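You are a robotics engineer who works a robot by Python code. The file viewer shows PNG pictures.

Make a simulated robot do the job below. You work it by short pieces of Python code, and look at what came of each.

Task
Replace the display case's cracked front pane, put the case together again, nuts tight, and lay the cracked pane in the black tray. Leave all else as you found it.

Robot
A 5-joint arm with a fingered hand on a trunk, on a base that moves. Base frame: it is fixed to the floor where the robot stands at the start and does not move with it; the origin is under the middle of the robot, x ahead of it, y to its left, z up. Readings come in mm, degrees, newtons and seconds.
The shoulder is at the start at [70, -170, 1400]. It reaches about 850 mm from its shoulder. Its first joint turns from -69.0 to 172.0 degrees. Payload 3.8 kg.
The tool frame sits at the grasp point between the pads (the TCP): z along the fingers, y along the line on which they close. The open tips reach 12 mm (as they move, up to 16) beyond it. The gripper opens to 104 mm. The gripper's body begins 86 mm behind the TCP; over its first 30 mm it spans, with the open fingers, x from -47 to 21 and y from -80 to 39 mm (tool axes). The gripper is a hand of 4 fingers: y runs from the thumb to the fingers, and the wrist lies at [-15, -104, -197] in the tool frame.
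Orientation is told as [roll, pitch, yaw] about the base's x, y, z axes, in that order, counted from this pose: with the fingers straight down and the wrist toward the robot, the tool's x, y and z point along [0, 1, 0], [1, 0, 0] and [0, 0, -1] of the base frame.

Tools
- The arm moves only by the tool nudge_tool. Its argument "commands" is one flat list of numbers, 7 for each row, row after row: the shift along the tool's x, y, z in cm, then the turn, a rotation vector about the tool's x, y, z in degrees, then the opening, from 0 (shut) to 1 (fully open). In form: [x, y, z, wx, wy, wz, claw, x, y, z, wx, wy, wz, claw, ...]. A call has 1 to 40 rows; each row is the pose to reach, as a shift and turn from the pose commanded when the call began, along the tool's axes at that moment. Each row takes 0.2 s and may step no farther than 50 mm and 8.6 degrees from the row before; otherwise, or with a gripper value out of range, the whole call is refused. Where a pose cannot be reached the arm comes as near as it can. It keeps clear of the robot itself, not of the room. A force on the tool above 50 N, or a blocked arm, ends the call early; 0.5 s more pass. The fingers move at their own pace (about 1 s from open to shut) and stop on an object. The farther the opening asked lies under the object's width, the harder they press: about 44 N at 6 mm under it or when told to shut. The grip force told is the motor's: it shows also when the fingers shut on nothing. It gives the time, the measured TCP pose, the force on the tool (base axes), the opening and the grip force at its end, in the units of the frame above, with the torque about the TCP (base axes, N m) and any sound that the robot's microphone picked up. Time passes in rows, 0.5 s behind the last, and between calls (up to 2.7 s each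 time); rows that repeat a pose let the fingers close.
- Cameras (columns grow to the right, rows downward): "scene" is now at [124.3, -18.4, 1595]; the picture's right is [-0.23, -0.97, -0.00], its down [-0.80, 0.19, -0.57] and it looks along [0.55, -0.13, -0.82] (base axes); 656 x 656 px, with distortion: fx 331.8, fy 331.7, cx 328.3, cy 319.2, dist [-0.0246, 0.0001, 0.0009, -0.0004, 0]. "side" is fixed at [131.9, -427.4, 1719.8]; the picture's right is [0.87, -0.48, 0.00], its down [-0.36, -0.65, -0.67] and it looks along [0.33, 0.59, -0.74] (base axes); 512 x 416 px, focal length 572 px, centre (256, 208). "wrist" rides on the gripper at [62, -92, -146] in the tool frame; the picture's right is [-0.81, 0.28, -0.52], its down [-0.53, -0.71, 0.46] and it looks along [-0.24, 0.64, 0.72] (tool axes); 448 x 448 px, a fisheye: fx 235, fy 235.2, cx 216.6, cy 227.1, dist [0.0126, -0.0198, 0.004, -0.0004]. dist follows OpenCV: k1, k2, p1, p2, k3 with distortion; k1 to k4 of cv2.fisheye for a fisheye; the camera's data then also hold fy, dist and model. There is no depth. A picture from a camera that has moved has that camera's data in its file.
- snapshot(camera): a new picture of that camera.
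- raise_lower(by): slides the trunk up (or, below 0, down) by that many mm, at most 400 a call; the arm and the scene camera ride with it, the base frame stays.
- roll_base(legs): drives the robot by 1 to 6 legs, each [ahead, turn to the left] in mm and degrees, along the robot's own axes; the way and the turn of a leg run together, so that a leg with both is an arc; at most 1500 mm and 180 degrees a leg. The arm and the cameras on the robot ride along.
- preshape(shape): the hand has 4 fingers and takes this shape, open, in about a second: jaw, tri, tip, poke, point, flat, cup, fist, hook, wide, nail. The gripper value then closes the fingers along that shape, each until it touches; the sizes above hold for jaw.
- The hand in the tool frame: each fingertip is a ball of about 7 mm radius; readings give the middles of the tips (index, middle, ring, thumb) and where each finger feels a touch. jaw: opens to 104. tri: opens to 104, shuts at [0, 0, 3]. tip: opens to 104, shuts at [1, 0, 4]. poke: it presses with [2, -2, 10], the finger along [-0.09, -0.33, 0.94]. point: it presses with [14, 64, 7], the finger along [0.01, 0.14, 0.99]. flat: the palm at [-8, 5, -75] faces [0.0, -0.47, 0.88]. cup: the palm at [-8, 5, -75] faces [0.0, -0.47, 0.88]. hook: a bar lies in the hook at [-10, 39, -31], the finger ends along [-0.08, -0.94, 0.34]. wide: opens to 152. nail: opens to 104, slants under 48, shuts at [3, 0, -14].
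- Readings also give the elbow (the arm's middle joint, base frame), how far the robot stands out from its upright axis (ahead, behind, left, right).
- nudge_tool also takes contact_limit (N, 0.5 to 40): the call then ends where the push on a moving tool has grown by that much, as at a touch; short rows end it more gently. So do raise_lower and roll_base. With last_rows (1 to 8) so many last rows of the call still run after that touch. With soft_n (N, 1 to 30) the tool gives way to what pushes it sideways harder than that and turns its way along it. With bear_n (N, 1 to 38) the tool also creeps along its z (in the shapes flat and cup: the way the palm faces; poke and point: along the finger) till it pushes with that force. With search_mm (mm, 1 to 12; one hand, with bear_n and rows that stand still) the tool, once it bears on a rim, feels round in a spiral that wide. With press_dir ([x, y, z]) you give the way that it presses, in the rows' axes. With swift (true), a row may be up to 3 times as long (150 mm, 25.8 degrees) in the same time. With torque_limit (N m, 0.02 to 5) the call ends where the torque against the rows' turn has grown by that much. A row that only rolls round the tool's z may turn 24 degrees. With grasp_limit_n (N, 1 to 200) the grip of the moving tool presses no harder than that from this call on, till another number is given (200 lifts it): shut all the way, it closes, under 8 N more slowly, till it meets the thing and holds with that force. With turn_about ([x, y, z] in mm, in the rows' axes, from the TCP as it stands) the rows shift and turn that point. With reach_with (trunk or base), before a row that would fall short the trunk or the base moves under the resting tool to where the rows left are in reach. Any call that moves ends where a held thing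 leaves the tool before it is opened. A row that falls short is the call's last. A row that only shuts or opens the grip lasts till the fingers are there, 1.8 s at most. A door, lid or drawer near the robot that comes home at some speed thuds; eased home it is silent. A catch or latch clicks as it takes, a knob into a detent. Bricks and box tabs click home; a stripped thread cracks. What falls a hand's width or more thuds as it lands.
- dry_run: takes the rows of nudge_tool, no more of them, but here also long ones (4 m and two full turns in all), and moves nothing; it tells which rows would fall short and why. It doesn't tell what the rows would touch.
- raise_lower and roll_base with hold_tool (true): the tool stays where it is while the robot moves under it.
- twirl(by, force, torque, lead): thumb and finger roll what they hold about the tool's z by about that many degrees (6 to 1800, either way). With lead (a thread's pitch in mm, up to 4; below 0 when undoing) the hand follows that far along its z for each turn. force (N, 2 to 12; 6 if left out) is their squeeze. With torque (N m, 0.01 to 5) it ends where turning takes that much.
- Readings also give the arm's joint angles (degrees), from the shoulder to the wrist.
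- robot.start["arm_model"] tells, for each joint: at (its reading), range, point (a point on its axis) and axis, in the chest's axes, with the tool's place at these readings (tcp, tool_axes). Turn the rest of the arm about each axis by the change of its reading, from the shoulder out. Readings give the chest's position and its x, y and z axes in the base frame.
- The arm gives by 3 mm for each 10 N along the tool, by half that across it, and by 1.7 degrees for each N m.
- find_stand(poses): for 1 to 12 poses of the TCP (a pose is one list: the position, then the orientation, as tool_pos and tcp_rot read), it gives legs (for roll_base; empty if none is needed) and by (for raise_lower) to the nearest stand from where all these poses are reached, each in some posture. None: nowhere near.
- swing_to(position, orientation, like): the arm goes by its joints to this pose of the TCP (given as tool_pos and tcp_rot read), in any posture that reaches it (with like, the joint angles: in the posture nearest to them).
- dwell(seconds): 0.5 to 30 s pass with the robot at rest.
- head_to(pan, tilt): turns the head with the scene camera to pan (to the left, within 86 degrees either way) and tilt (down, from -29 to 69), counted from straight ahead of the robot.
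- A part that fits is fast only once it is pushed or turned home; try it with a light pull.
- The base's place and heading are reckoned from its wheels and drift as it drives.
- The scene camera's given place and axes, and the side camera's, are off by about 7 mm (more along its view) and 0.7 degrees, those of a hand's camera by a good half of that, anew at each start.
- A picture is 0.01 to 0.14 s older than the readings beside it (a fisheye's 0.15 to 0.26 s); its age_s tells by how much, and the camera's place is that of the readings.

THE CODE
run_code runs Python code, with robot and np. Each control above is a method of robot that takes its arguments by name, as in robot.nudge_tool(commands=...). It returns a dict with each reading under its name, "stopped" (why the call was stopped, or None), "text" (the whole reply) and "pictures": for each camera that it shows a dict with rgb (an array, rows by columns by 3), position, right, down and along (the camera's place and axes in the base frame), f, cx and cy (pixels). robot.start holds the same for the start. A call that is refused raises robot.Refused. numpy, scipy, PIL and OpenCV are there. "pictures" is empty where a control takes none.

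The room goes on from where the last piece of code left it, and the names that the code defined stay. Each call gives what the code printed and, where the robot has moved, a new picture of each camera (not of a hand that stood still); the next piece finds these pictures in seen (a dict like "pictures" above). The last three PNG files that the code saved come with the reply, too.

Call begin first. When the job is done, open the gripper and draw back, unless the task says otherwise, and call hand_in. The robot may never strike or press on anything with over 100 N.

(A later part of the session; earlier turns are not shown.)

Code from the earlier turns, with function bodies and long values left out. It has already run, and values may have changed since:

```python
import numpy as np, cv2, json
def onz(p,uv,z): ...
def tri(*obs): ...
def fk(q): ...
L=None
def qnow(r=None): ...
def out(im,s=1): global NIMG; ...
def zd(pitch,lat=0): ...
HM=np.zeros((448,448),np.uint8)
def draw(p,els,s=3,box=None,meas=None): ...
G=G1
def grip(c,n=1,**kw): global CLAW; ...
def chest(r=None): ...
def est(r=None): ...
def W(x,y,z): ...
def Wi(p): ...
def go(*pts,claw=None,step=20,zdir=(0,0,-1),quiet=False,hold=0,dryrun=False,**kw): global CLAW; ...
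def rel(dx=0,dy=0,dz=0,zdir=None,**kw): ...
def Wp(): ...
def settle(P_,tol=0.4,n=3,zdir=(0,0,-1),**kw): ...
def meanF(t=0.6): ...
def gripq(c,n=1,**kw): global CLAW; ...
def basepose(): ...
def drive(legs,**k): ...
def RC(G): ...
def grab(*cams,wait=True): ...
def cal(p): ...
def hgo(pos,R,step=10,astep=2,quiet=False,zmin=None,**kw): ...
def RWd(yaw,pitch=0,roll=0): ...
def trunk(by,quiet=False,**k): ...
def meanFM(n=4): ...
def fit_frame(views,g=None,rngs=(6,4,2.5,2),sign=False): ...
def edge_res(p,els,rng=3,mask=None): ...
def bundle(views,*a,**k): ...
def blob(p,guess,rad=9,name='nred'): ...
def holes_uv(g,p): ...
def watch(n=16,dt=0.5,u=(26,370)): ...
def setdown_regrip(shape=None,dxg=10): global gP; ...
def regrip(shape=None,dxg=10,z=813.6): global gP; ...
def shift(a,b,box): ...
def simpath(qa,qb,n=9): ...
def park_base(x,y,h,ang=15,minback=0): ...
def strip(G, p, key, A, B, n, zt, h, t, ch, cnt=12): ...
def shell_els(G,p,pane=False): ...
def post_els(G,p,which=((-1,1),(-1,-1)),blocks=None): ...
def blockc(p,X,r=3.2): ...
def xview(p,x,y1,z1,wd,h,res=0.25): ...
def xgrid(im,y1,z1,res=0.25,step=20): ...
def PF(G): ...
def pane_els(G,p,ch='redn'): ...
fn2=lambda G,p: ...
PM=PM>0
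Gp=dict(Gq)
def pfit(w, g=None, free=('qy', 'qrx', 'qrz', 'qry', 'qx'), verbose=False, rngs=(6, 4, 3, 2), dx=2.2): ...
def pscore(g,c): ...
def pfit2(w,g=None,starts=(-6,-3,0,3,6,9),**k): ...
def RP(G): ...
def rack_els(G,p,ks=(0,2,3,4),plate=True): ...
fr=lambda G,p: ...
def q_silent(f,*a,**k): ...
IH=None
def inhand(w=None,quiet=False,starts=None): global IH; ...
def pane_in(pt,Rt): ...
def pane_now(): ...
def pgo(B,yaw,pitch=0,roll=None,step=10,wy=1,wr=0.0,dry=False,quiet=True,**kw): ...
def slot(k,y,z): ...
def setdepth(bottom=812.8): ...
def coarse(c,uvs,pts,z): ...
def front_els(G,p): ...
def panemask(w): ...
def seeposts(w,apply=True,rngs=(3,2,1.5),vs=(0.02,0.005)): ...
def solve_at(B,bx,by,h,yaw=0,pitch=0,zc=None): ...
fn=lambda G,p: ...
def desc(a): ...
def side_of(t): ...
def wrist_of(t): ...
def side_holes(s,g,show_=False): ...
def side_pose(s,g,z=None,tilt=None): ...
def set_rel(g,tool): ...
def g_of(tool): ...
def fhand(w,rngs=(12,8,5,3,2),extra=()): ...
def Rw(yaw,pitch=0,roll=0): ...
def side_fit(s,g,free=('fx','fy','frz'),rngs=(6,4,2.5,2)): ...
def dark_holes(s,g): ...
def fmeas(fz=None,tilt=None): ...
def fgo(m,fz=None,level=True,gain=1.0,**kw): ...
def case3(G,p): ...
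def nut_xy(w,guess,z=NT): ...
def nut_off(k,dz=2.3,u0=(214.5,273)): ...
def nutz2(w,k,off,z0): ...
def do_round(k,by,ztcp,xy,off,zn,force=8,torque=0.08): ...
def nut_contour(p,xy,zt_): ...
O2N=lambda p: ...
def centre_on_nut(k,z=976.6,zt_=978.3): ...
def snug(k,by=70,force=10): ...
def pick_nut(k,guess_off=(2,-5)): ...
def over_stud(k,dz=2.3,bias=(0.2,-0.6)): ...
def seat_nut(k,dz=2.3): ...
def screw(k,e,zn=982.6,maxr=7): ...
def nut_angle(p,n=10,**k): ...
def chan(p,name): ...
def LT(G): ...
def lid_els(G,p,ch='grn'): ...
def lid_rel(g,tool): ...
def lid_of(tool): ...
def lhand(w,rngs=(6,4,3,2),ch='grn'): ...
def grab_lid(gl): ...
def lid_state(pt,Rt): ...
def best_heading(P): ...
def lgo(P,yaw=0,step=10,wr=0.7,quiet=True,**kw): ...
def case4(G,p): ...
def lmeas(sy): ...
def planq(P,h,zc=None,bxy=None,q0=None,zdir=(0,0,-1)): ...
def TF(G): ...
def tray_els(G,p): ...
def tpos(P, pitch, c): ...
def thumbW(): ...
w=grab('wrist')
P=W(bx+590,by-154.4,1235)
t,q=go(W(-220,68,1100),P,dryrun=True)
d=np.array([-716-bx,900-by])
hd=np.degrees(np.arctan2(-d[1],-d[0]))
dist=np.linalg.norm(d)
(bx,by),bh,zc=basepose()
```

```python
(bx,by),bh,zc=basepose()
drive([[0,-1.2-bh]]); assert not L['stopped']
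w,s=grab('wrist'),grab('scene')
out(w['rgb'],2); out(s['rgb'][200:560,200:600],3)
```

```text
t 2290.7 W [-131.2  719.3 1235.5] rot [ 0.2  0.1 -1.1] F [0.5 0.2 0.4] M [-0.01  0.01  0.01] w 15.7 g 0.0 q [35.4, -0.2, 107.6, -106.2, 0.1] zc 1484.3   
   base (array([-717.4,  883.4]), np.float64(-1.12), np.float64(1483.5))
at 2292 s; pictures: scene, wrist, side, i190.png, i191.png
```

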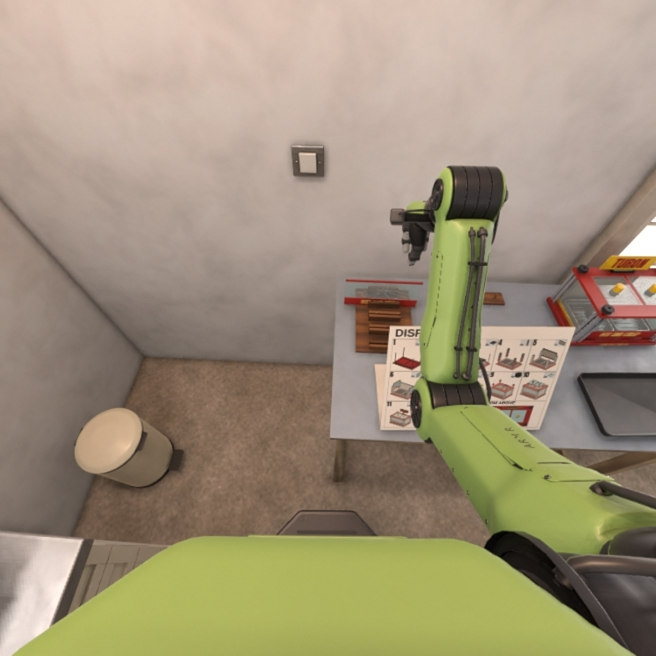

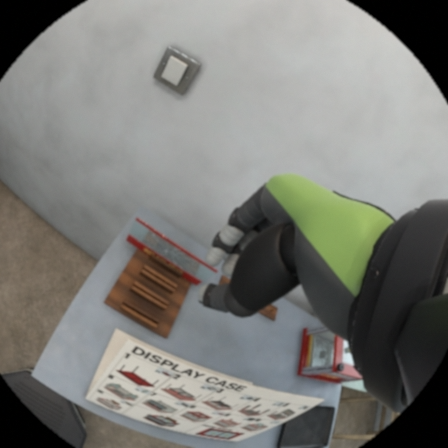

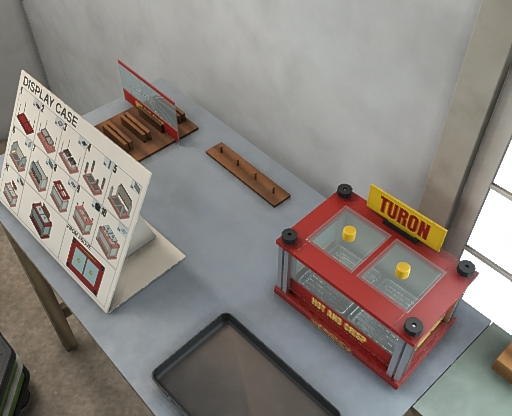

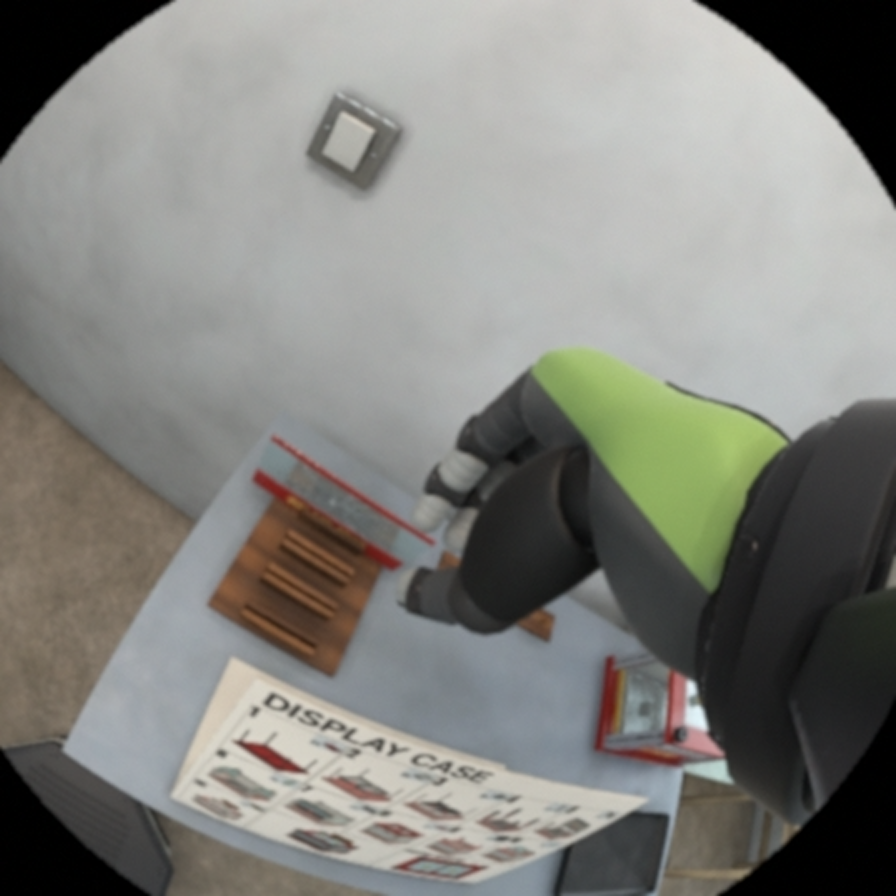

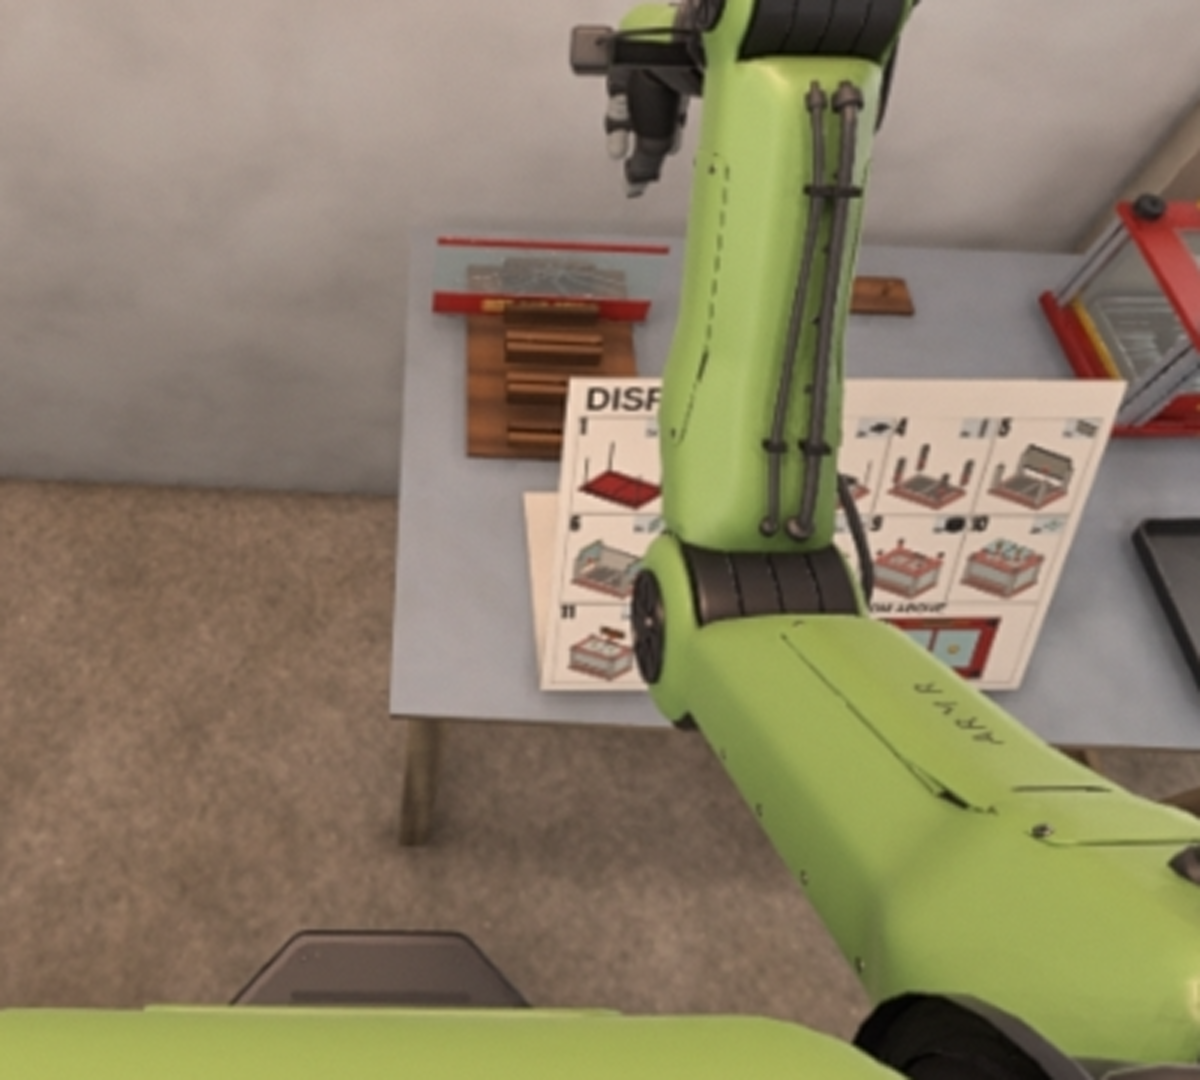

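```python
cs_,cw_=cal(s),cal(w)
S=lambda u,v: np.array([200+(u+0.5)/3-0.5,200+(v+0.5)/3-0.5]); Wu=lambda u,v: np.array([(u+0.5)/2-0.5,(v+0.5)/2-0.5])
print('leg foot',Wi(onz(cs_,S(412,846),0)),'table corner',Wi(onz(cs_,S(390,714),801.5)),Wi(onz(cw_,Wu(64,748),801.5)))
for nm,a,b in [('pane TL',S(438,238),Wu(274,437)),('pane TR',S(669,247),Wu(436,541)),('pane BL',S(433,311),Wu(253,482)),('board TL',S(569,378),Wu(257,678)),('board TR',S(1126,380),Wu(648,798))]:
    X,e=tri((cs_,a),(cw_,b)); print(nm,Wi(X),e, 'onz',Wi(onz(cs_,a,930.8 if 'pane T' in nm else 811.5 if 'pane' in nm else 1067)),Wi(onz(cw_,b,930.8 if 'pane T' in nm else 811.5 if 'pane' in nm else 1067)))
print(basepose())
```

```text
leg foot [-332.5   827.62    0.  ] table corner [-352.15  870.06  801.5 ] [-345.53  869.43  801.5 ]
pane TL [ 83.78 816.73 924.34] [[-0.1, -0.1], [0.0, 0.1]] onz [ 77.73 817.09 930.8 ] [ 79.72 816.48 930.8 ]
pane TR [ 80.83 579.22 912.66] [[0.1, -0.0], [-0.1, -0.0]] onz [ 64.75 586.66 930.8 ] [ 69.3  586.74 930.8 ]
pane BL [ 79.6  816.46 809.03] [[0.0, 0.0], [-0.0, -0.0]] onz [ 77.71 816.68 811.5 ] [ 78.28 816.28 811.5 ]
board TL [-183.65  737.31 1067.54] [[0.3, 0.0], [-0.5, -0.3]] onz [-183.22  737.93 1067.  ] [-183.7   736.49 1067.  ]
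board TR [-187.64  315.72 1066.11] [[-0.1, 0.1], [0.1, -0.0]] onz [-188.06  316.34 1067.  ] [-187.83  317.28 1067.  ]
(array([-717.4,  883.3]), np.float64(-1.13), np.float64(1483.6))
at 2292 s; pictures: none, as the robot has not moved
```

```python
def clear(P,h,zc,bxy):
    q,r,e,J=planq(P,h,zc,bxy,q0=[40,0,40,-45,0]); E,Wr=J[2][[0,2]],J[3][[0,2]]; B=np.array([-184,1067.]); t=np.clip((B-E)@(Wr-E)/((Wr-E)@(Wr-E)),0,1)
    return q,e,J[2],J[3],round(np.linalg.norm(E+t*(Wr-E)-B),1)
for zc in (1440,1460,1484,1500,1520):
    for z in (917,960,1100): print(zc,z,clear([77,700,z],-2.3,zc,(-628,880)))
print('earlier',clear([72,712,917],-1.2,1460,(-619,897)))
```

```text
1440 917 (array([ 53.7,  -0.2,  10.9, -27.3,  -0.1]), np.float64(1.56), array([-274.,  698., 1263.]), array([ -31.,  689., 1115.]), np.float64(120.6))
1440 960 (array([ 44.4,  -0.2,  39.1, -46.6,  -0.2]), np.float64(0.0), array([-306.,  699., 1218.]), array([ -28.,  689., 1157.]), np.float64(121.3))
1440 1100 (array([ 45.3,  -0.2,  65.8, -74.2,  -0.2]), np.float64(0.0), array([-303.,  699., 1222.]), array([ -28.,  688., 1297.]), np.float64(180.8))
1460 917 (array([ 51.8,  -0.2,  10.9, -24.2,   0.1]), np.float64(8.28), array([-280.,  698., 1273.]), array([ -42.,  689., 1117.]), np.float64(119.7))
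1460 960 (array([ 46.7,  -0.2,  30.6, -40.2,  -0.2]), np.float64(0.0), array([-298.,  699., 1249.]), array([ -28.,  689., 1157.]), np.float64(135.5))
1460 1100 (array([ 44.3,  -0.2,  63.6, -71. ,  -0.2]), np.float64(0.0), array([-307.,  699., 1238.]), array([ -28.,  688., 1297.]), np.float64(192.7))
1484 917 (array([ 49.6,  -0.1,  10.9, -20.7,   0.3]), np.float64(16.97), array([-287.,  698., 1287.]), array([ -55.,  689., 1121.]), np.float64(119.0))
1484 960 (array([ 53.6,  -0.2,  10.9, -27.2,  -0.1]), np.float64(1.88), array([-274.,  698., 1306.]), array([ -31.,  689., 1158.]), np.float64(157.3))
1484 1100 (array([ 43.4,  -0.2,  60.4, -66.9,  -0.2]), np.float64(0.0), array([-310.,  699., 1258.]), array([ -28.,  688., 1297.]), np.float64(206.5))
1500 917 (array([ 48.2,  -0.1,  10.9, -18.6,   0.4]), np.float64(23.06), array([-292.,  698., 1296.]), array([ -64.,  689., 1125.]), np.float64(118.4))
1500 960 (array([ 52.1,  -0.2,  10.9, -24.7,   0.1]), np.float64(7.24), array([-279.,  698., 1315.]), array([ -40.,  689., 1160.]), np.float64(156.4))
1500 1100 (array([ 43. ,  -0.2,  58. , -64. ,  -0.2]), np.float64(0.0), array([-312.,  699., 1272.]), array([ -28.,  689., 1297.]), np.float64(215.4))
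1520 917 (array([ 46.6,  -0.1,  10.9, -16.2,   0.4]), np.float64(30.94), array([-298.,  698., 1308.]), array([ -75.,  689., 1131.]), np.float64(117.9))
1520 960 (array([ 50.2,  -0.1,  10.9, -21.7,   0.2]), np.float64(14.37), array([-285.,  698., 1326.]), array([ -51.,  689., 1163.]), np.float64(154.8))
1520 1100 (array([ 42.8,  -0.2,  54.4, -60.2,  -0.2]), np.float64(0.0), array([-313.,  699., 1291.]), array([ -28.,  689., 1297.]), np.float64(226.7))
earlier (array([ 47.9,   1.2,  18.5, -29.5,   1.3]), np.float64(0.0), array([-281.,  714., 1255.]), array([ -33.,  703., 1114.]), np.float64(115.5))
at 2292 s; pictures: none, as the robot has not moved
```

```python
print(clear([77,700,917],-2.3,1432,(-624,880)))
drive([[92,0]],contact_limit=8); assert not L['stopped']
trunk(-50)
t,q=go(W(20,705,1120),W(70,702,1030),dryrun=True); print(t,q); assert t.startswith('every')
go(W(20,705,1120),W(70,702,1030),step=20,contact_limit=6); assert not L['stopped']
w1=grab('wrist'); s1=grab('side')
g0=dict(G); g0.update({k:Gp[k] for k in ('qt','qw','qH','qs','qb')}); g0.update(qx=76,qy=701,qz=811.5+119.3-14,q0=-14,qrx=0,qry=0,qrz=-2.8)
w1['mask']=HM
gp,_,_,cs=bundle([w1],g0,['qx','qy','qrz'],fn2,rngs=(8,5,3,2),vs=(0.1,0.02))
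out(draw(cs[0],fn2(gp,cs[0]),4,(60,150,320,400)))
```

```text
(array([ 47.6,  -0.2,  25.5, -36.1,  -0.2]), np.float64(0.0), array([-290.,  698., 1225.]), array([ -28.,  689., 1114.]), np.float64(104.1))
t 2294.1 W [ -40.   718.1 1235.1] rot [ 0.2  0.1 -1.2] F [-0.4  0.2  0.1] M [ 0.01  0.02 -0.01] w 15.7 g 0.0 q [35.4, -0.2, 107.6, -106.1, 0.2] zc 1484.4   
   base (array([-626. ,  882.5]), np.float64(-1.16), np.float64(1483.8))
t 2295.3 W [ -40.4  718.1 1184.7] rot [ 0.2  0.1 -1.2] F [-0.5  0.3 -0.5] M [0.   0.01 0.  ] w 15.7 g 0.1 q [35.1, -0.1, 107.5, -105.8, 0.2] zc 1435.6   
every row is in reach [ 40.19   1.09  62.17 -65.43   1.4 ]
t 2303.4 W [  70.3  702.5 1029.8] rot [ 0.   0.2 -2.8] F [ 0.4 -0.3 -0.9] M [ 0.   -0.03  0.  ] w 15.7 g 0.0 q [40.5, 1.0, 61.8, -65.6, 1.3] zc 1435.6   
{'qx': '72.20±0.30', 'qy': '702.39±0.53', 'qrz': '-3.50±0.25'}
n,med [(57, 0.13)]
at 2304 s; pictures: scene, wrist, side, i192.png
```

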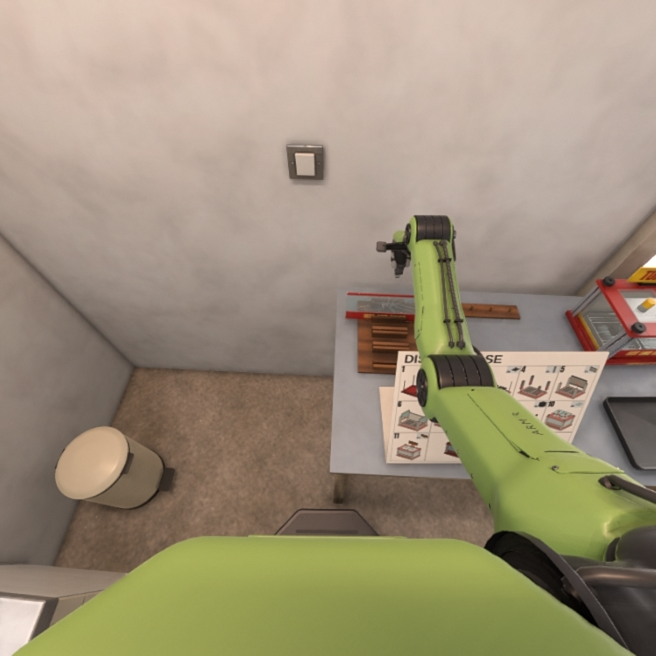

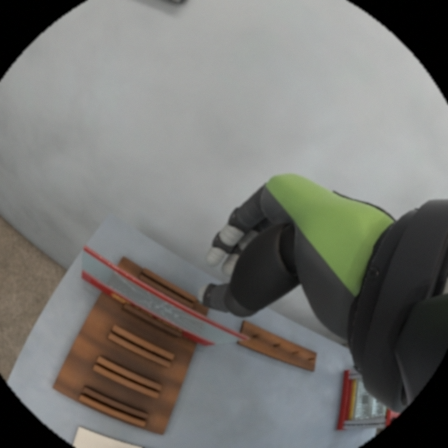

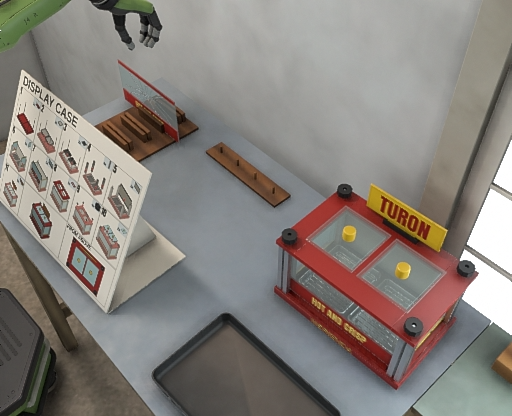

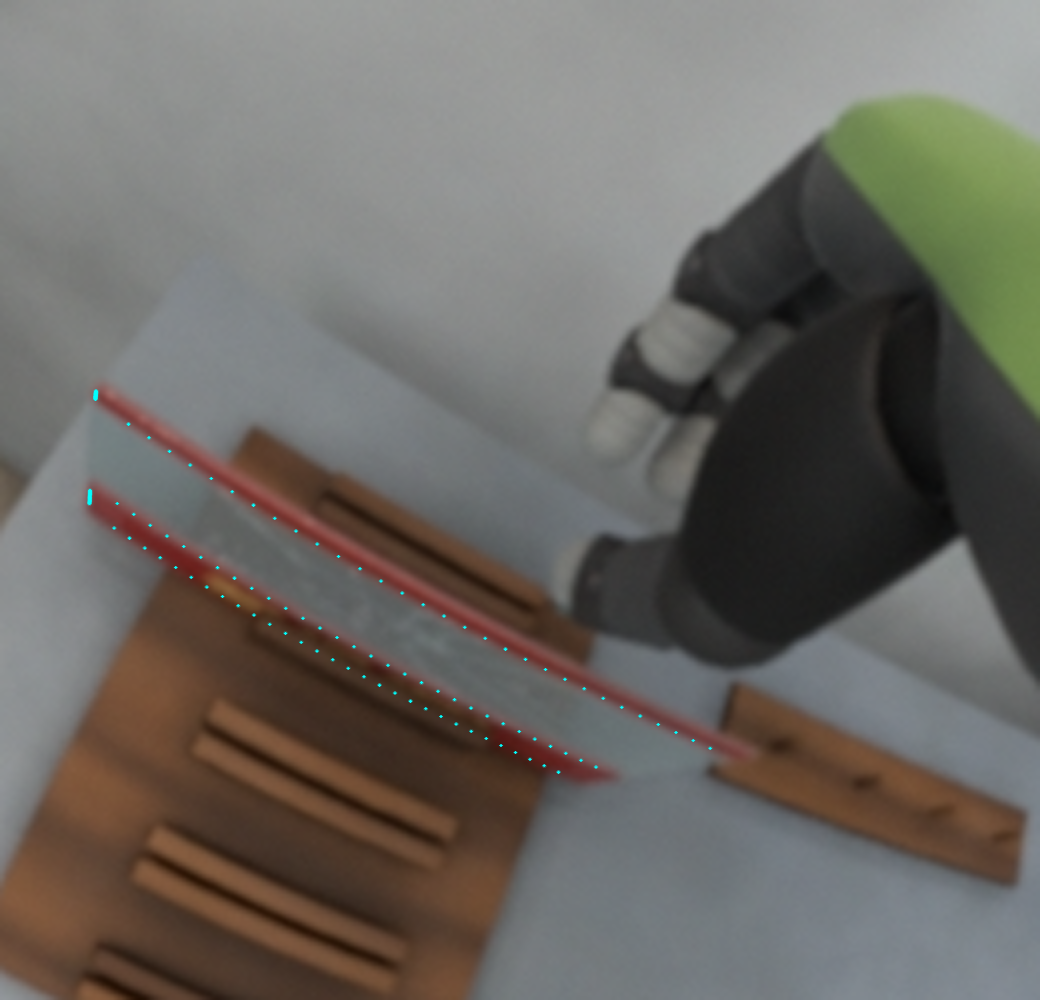

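```python
(bx,by),bh,zc=basepose()
for z_ in (1436,1442,1447,1452): print(z_,clear([72,702,915],bh,z_,(bx,by)))
trunk(10,quiet=True); gripq(0.2)
go(W(72,702.4,955),step=15,contact_limit=4); assert not L['stopped']
w2=grab('wrist'); s2=grab('side'); w2['mask']=HM
gp,_,_,cs=bundle([w1,w2],gp,['qx','qy','qrz','qry','qz'],fn2,rngs=(5,3,2),vs=(0.2,0.03))
out(draw(cs[1],fn2(gp,cs[1]),4,(60,130,320,400))); out(s2['rgb'][0:200,0:260],4)
```

```text
1436 (array([ 45.4,   0.9,  28.5, -37. ,   1.1]), np.float64(0.0), array([-297.,  701., 1219.]), array([ -33.,  692., 1112.]), np.float64(98.4))
1442 (array([ 46.9,   0.9,  24.2, -34.1,   1. ]), np.float64(0.0), array([-292.,  701., 1232.]), array([ -33.,  692., 1112.]), np.float64(104.3))
1447 (array([ 49. ,   0.9,  18.8, -30.8,   1. ]), np.float64(0.0), array([-284.,  701., 1247.]), array([ -33.,  692., 1112.]), np.float64(111.2))
1452 (array([ 52.1,   0.9,  11. , -26. ,   0.9]), np.float64(0.77), array([-274.,  701., 1267.]), array([ -34.,  692., 1112.]), np.float64(119.2))
t 2309.5 W [ 71.4 702.9 954.6] rot [ 0.1 -0.1 -2.8] F [ 0.6  0.7 -0.7] M [-0.02 -0.01 -0.03] w 19.5 g 0.1 q [41.3, 0.9, 43.5, -47.7, 1.3] zc 1442.3   
{'qx': '71.67±1.29', 'qy': '701.98±0.67', 'qrz': '-3.52±0.15', 'qry': '0.17±0.28', 'qz': '918.29±2.85'}
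n,med [(57, 0.18), (54, 0.14)]
at 2311 s; pictures: scene, wrist, side, i193.png, i194.png
```

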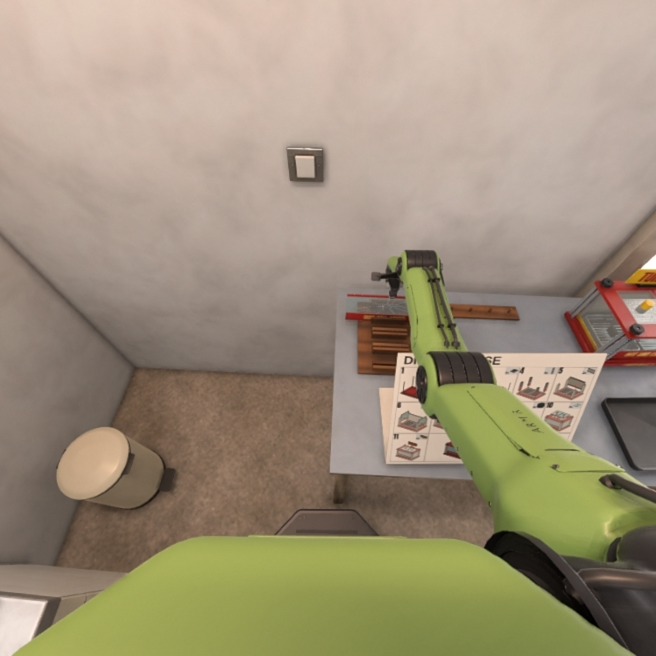

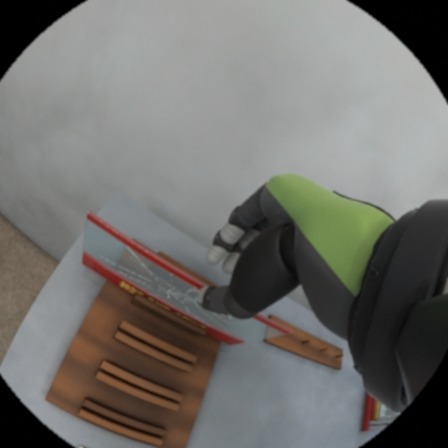

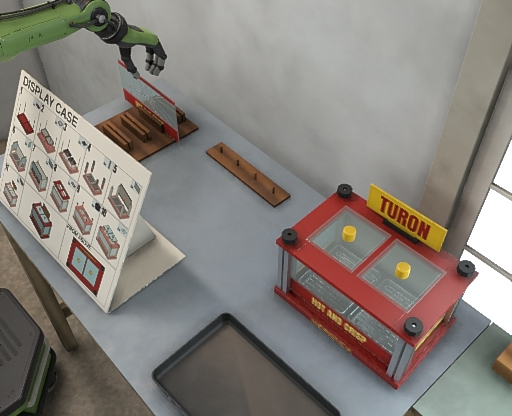

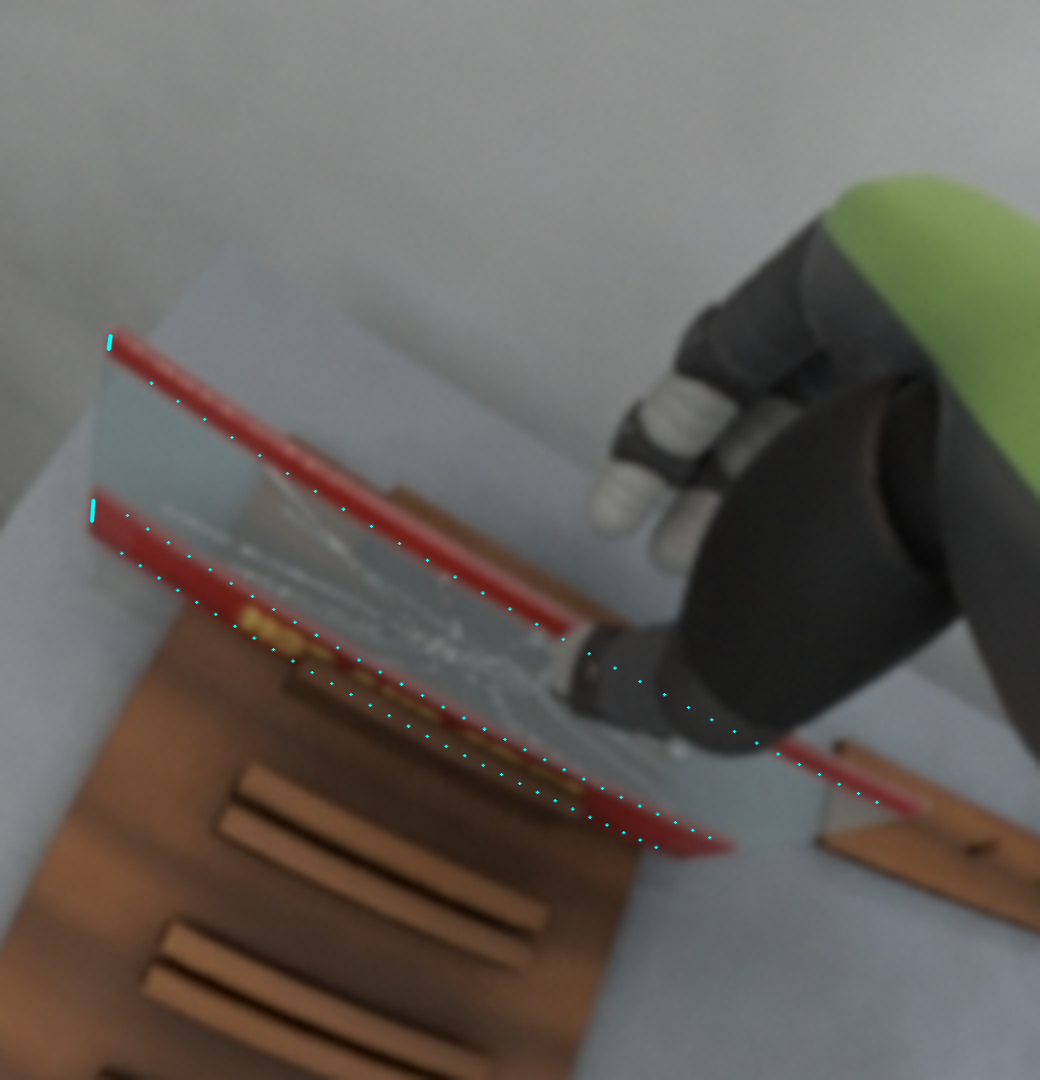

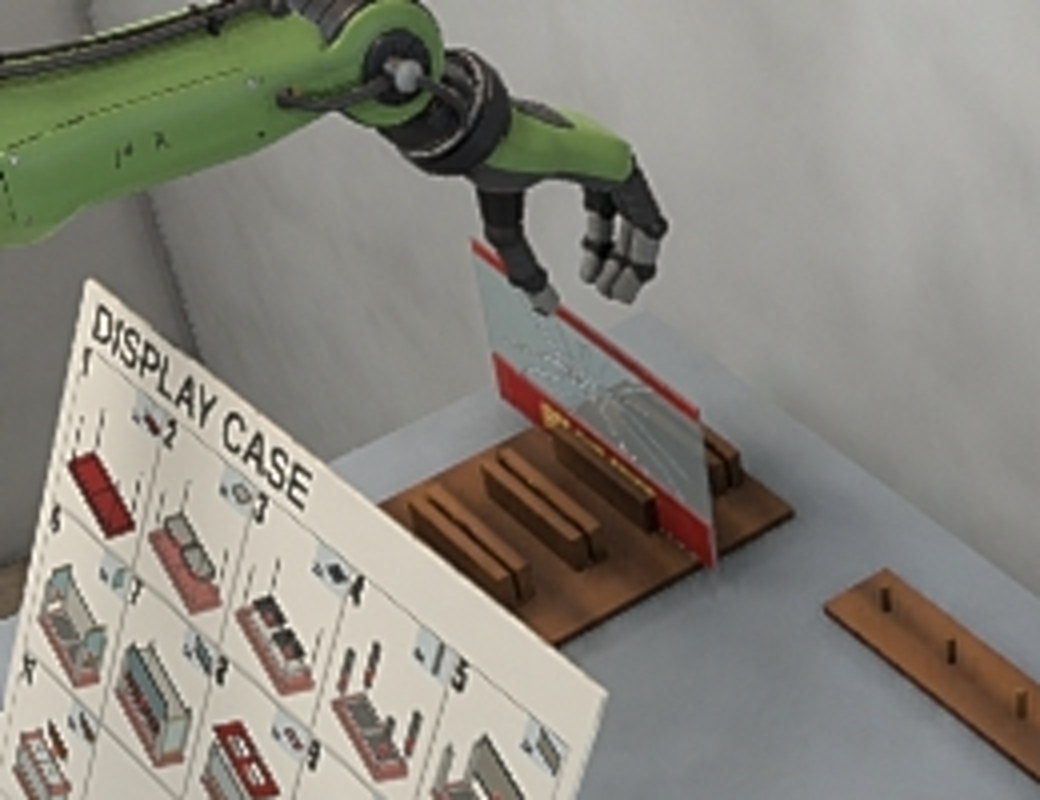

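```python
trunk(5,quiet=True); gripq(0.16)
P=W(72.2,702.2,917.5); t,q=go(P,dryrun=True); print(t,q); assert t.startswith('every')
go(P,step=5,contact_limit=3.5); assert not L['stopped']
settle(P,tol=0.8,n=1,contact_limit=3.5)
w3=grab('wrist'); w3['mask']=PM
gp,_,_,cs=bundle([w3],dict(gp,qz=916.8,qry=0),['qx','qy','qrz','qry'],fn2,rngs=(4,3,2),vs=(0.02,0.005))
print(Wp(),meanF(),L.get('touch'))
s3=grab('side'); out(draw(cs[0],fn2(gp,cs[0]),4,(60,130,320,400))); out(s3['rgb'][0:200,0:260],4)
```

```text
every row is in reach [ 48.11   0.86  21.27 -32.38   0.97]
t 2314.4 W [ 72.8 702.1 917.1] rot [ 0.2 -0.2 -2.8] F [-0.1 -0.1  0.4] M [ 0.02  0.03 -0.01] w 15.4 g 0.1 q [48.5, 0.9, 20.1, -31.4, 1.2] zc 1449.6   
at [ 72.8 702.1 917.1] [ 0.2 -0.2 -2.8]
{'qx': '71.16±0.17', 'qy': '701.98±0.32', 'qrz': '-3.52±0.10', 'qry': '0.51±0.15'}
n,med [(73, 0.14)]
[ 71.91 702.04 916.37] [-0.24  0.05 -0.11] None
at 2316 s; pictures: scene, wrist, side, i195.png, i196.png
```

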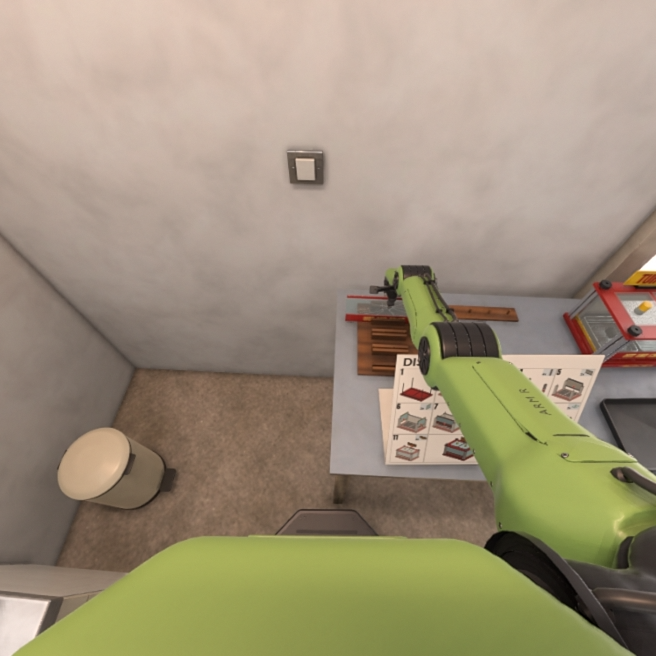

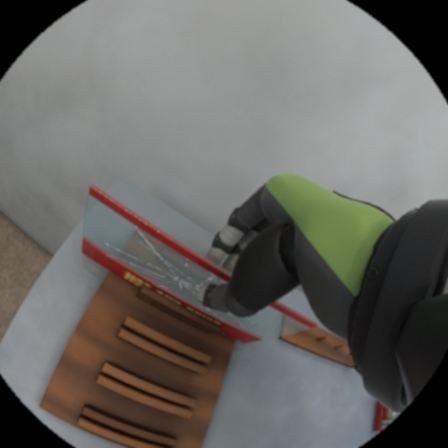

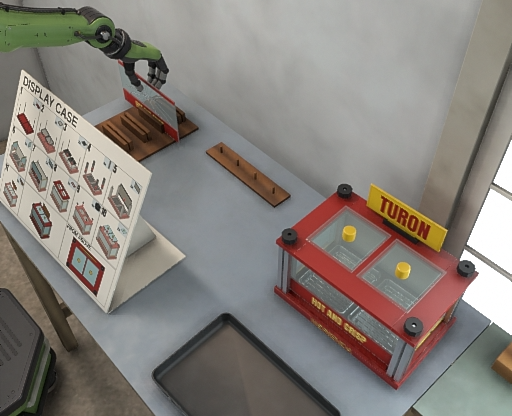

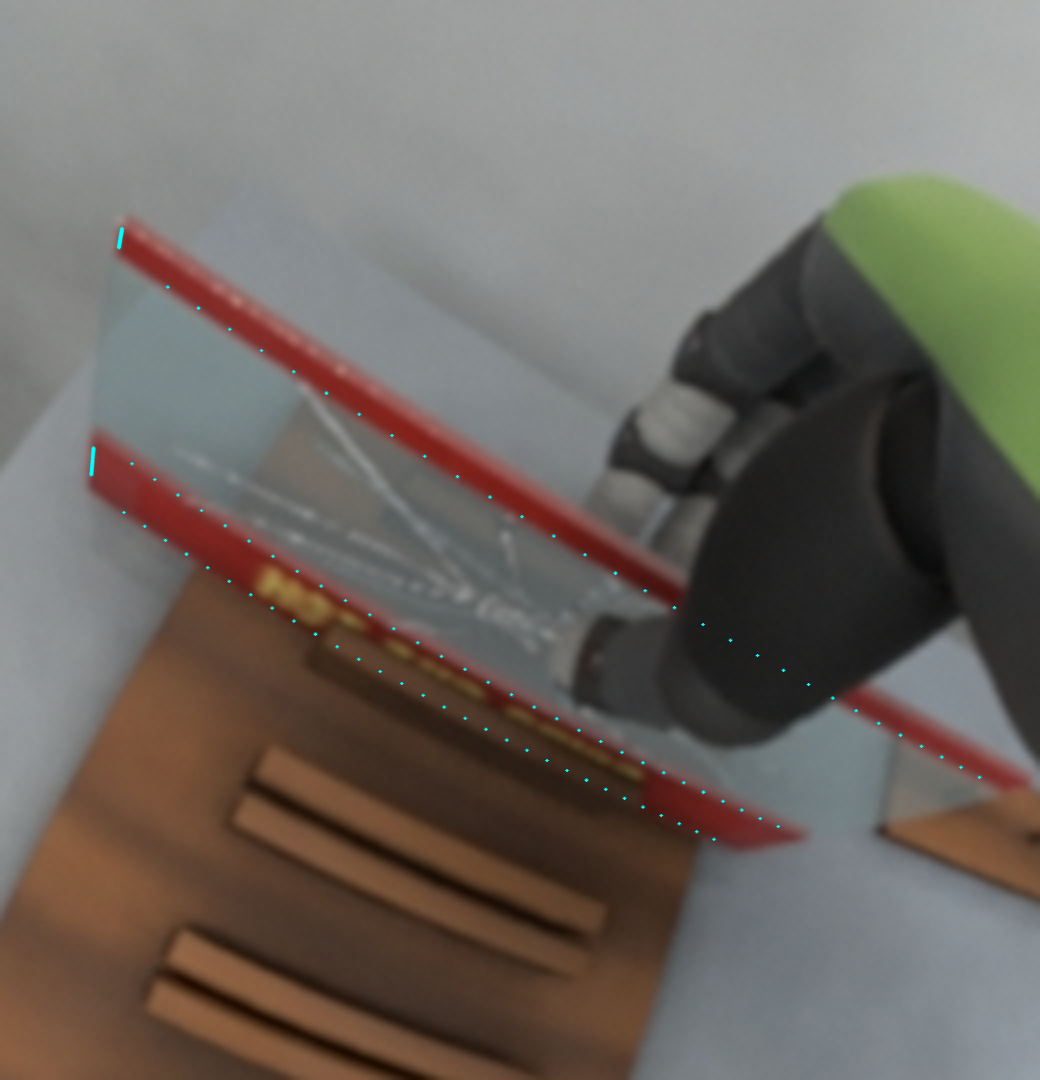

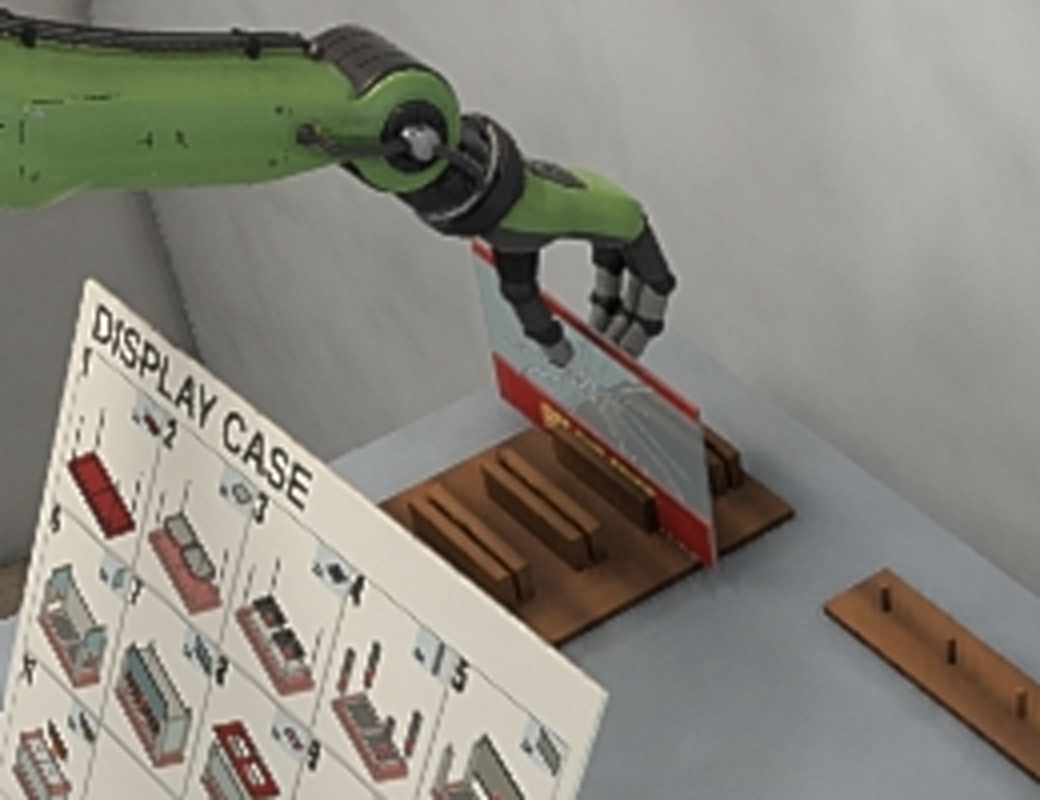

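```python
grip(0.0,n=3,grasp_limit_n=9); print(L['fingertips'],L.get('touch'),meanF())
setdepth(811.5); print(Gp['q0'])
inhand(starts=[(0,-1),(0,-4),(2,-6),(-2,-2)]); pane_now()
rel(dz=12,step=3,contact_limit=4,quiet=True); print(L['stopped'],meanF()); inhand(); pane_now()
assert not L['stopped']
rel(dz=38,step=5,contact_limit=4,quiet=True); print(L['stopped'],meanF()); inhand(); pane_now()
c=IH['c']; out(draw(c,fn2(IH['g'],c),4,(60,130,320,400)))
```

```text
t 2317.6 W [ 71.8 701.8 916.8] rot [ 0.1 -0.1 -2.7] F [ 0.4  0.3 -0.3] M [-0.06  0.05  0.04] w 0.3 g 9.3 q [48.4, 0.9, 20.1, -31.4, 1.1] zc 1449.6   {'mean force': [-0.07, -0.02, 0.13]}
[[5.8, 6.1, 4.4], [-11.2, 6.1, 2.7], [-27.4, 6.0, -0.3], [0.7, -8.1, 3.1]] [[6.0, 1.3, 3.7], [-10.6, 1.4, 3.6], [-27.7, -0.1, 0.3], [0.1, -2.0, 3.6]] [-0.17  0.13 -0.2 ]
-14.51794852167393
  inhand n 75 {'qx': -1.03, 'qy': -0.24, 'qrx': -0.05, 'qry': 0.26, 'qrz': -0.94} w 0.2 9.0
  pane bottom [ 70.5 701.7 812.2] yaw -3.62 pitch 0.16 roll 0.03
None [-0.47  0.43 -1.02]
  inhand n 79 {'qx': -0.95, 'qy': -0.33, 'qrx': 0.46, 'qry': 0.31, 'qrz': -0.9} w 0.2 9.1
  pane bottom [ 70.6 704.1 825.1] yaw -3.57 pitch 0.15 roll 0.59
None [ 0.07 -0.15 -0.75]
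  inhand n 88 {'qx': -0.81, 'qy': -0.25, 'qrx': -0.97, 'qry': 0.94, 'qrz': -4.41} w 0.3 8.8
  pane bottom [ 69.8 700.8 863.3] yaw -7.17 pitch 0.74 roll -0.85
at 2324 s; pictures: scene, wrist, side, i197.png
```

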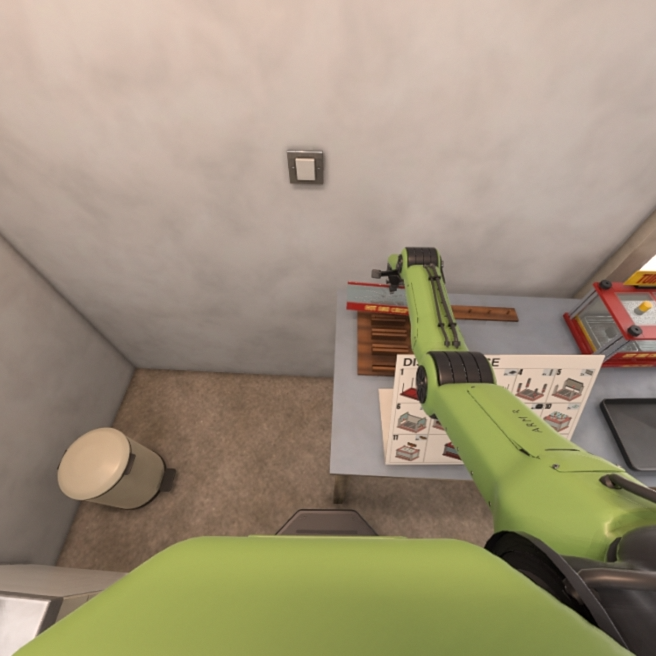

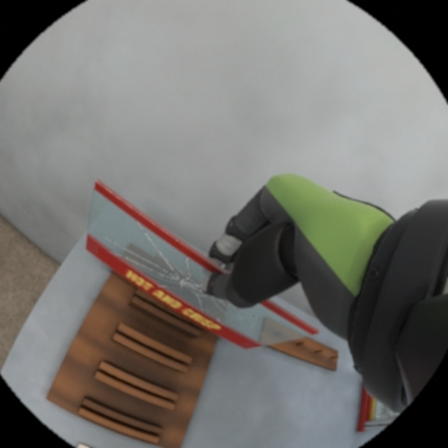

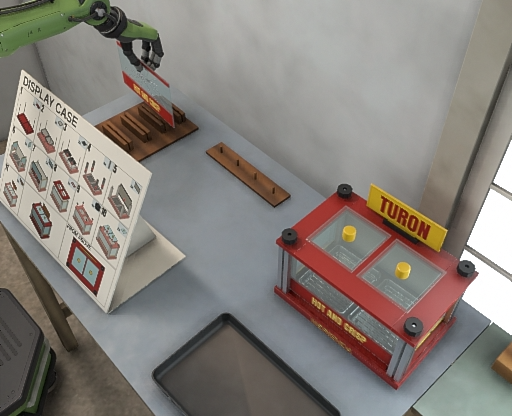

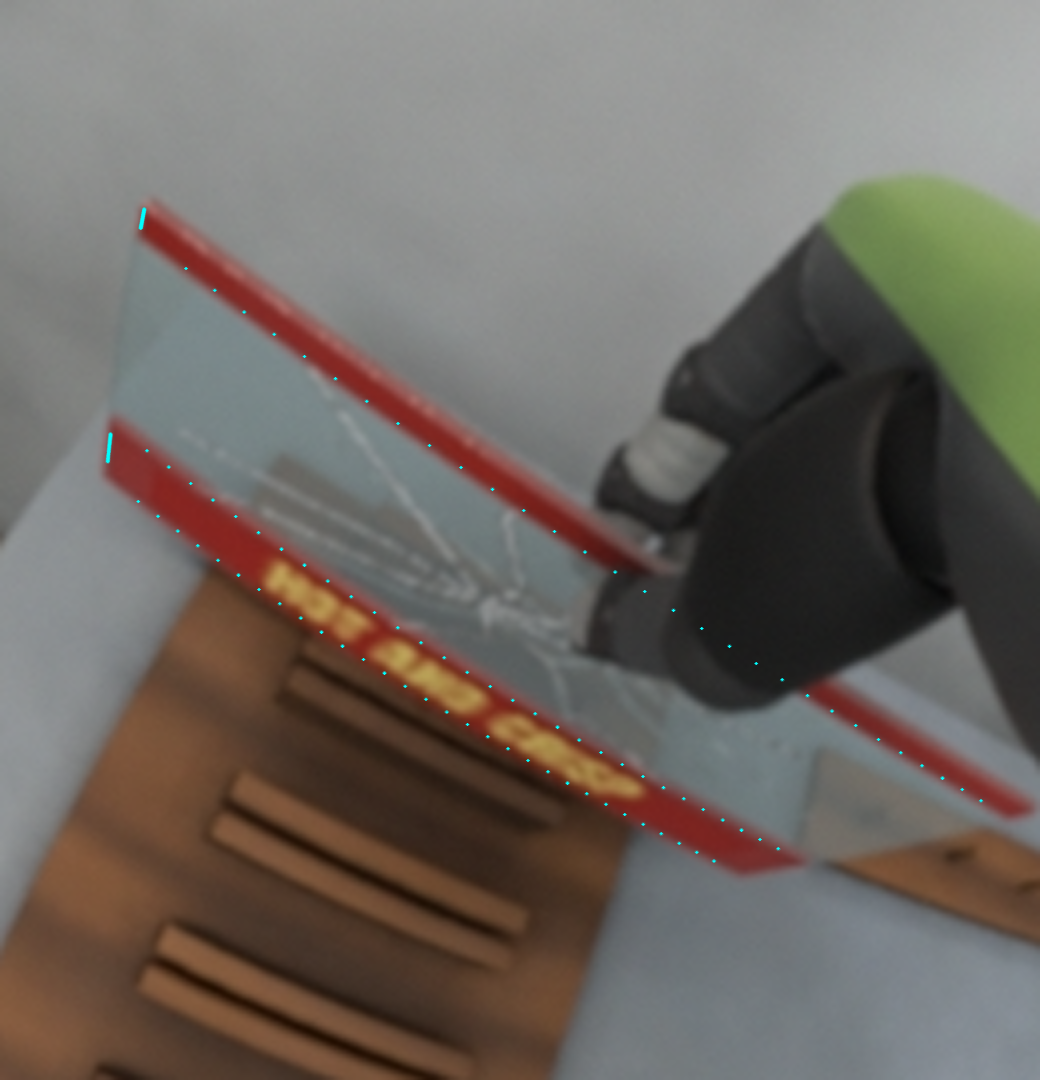

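```python
trunk(35,quiet=True)
(bx,by),bh,zc=basepose(); c,s_=np.cos(np.radians(bh)),np.sin(np.radians(bh))
P=W(bx+590*c+154.4*s_,by+590*s_-154.4*c,1238)
t,q=go(W(50,706,1150),P,dryrun=True); print(t,q); assert t.startswith('every')
go(W(50,706,1150),P,step=15); inhand(); pane_now()
drive([[-95,0]]); assert not L['stopped']
inhand(); pane_now()
```

```text
every row is in reach [  35.62    0.04  107.69 -106.26    0.08]
t 2329.5 W [ -39.7  716.2 1238.8] rot [ 0.   0.1 -1.1] F [-0.1  0.9 -0.9] M [-0.   -0.01  0.  ] w 0.0 g 8.7 q [35.9, 0.0, 107.4, -106.4, -0.1] zc 1484.1   
  inhand n 81 {'qx': -0.91, 'qy': -0.85, 'qrx': -0.57, 'qry': 0.95, 'qrz': -4.76} w 0.0 9.3
  pane bottom [ -42.9  714.5 1134.2] yaw -5.87 pitch 1.05 roll -0.56
t 2331.7 W [-131.3  718.3 1238.7] rot [ 0.   0.1 -1.2] F [ 0.1  0.9 -1.7] M [0.01 0.02 0.02] w 0.0 g 9.4 q [35.9, 0.0, 107.5, -106.5, -0.1] zc 1483.2   
   base (array([-717.4,  885. ]), np.float64(-1.22), np.float64(1484.3))
  inhand n 85 {'qx': -0.93, 'qy': -0.95, 'qrx': -0.58, 'qry': 1.35, 'qrz': -4.76} w 0.0 9.5
  pane bottom [-135.8  716.8 1133.3] yaw -5.90 pitch 1.50 roll -0.58
at 2332 s; pictures: scene, wrist, side
```

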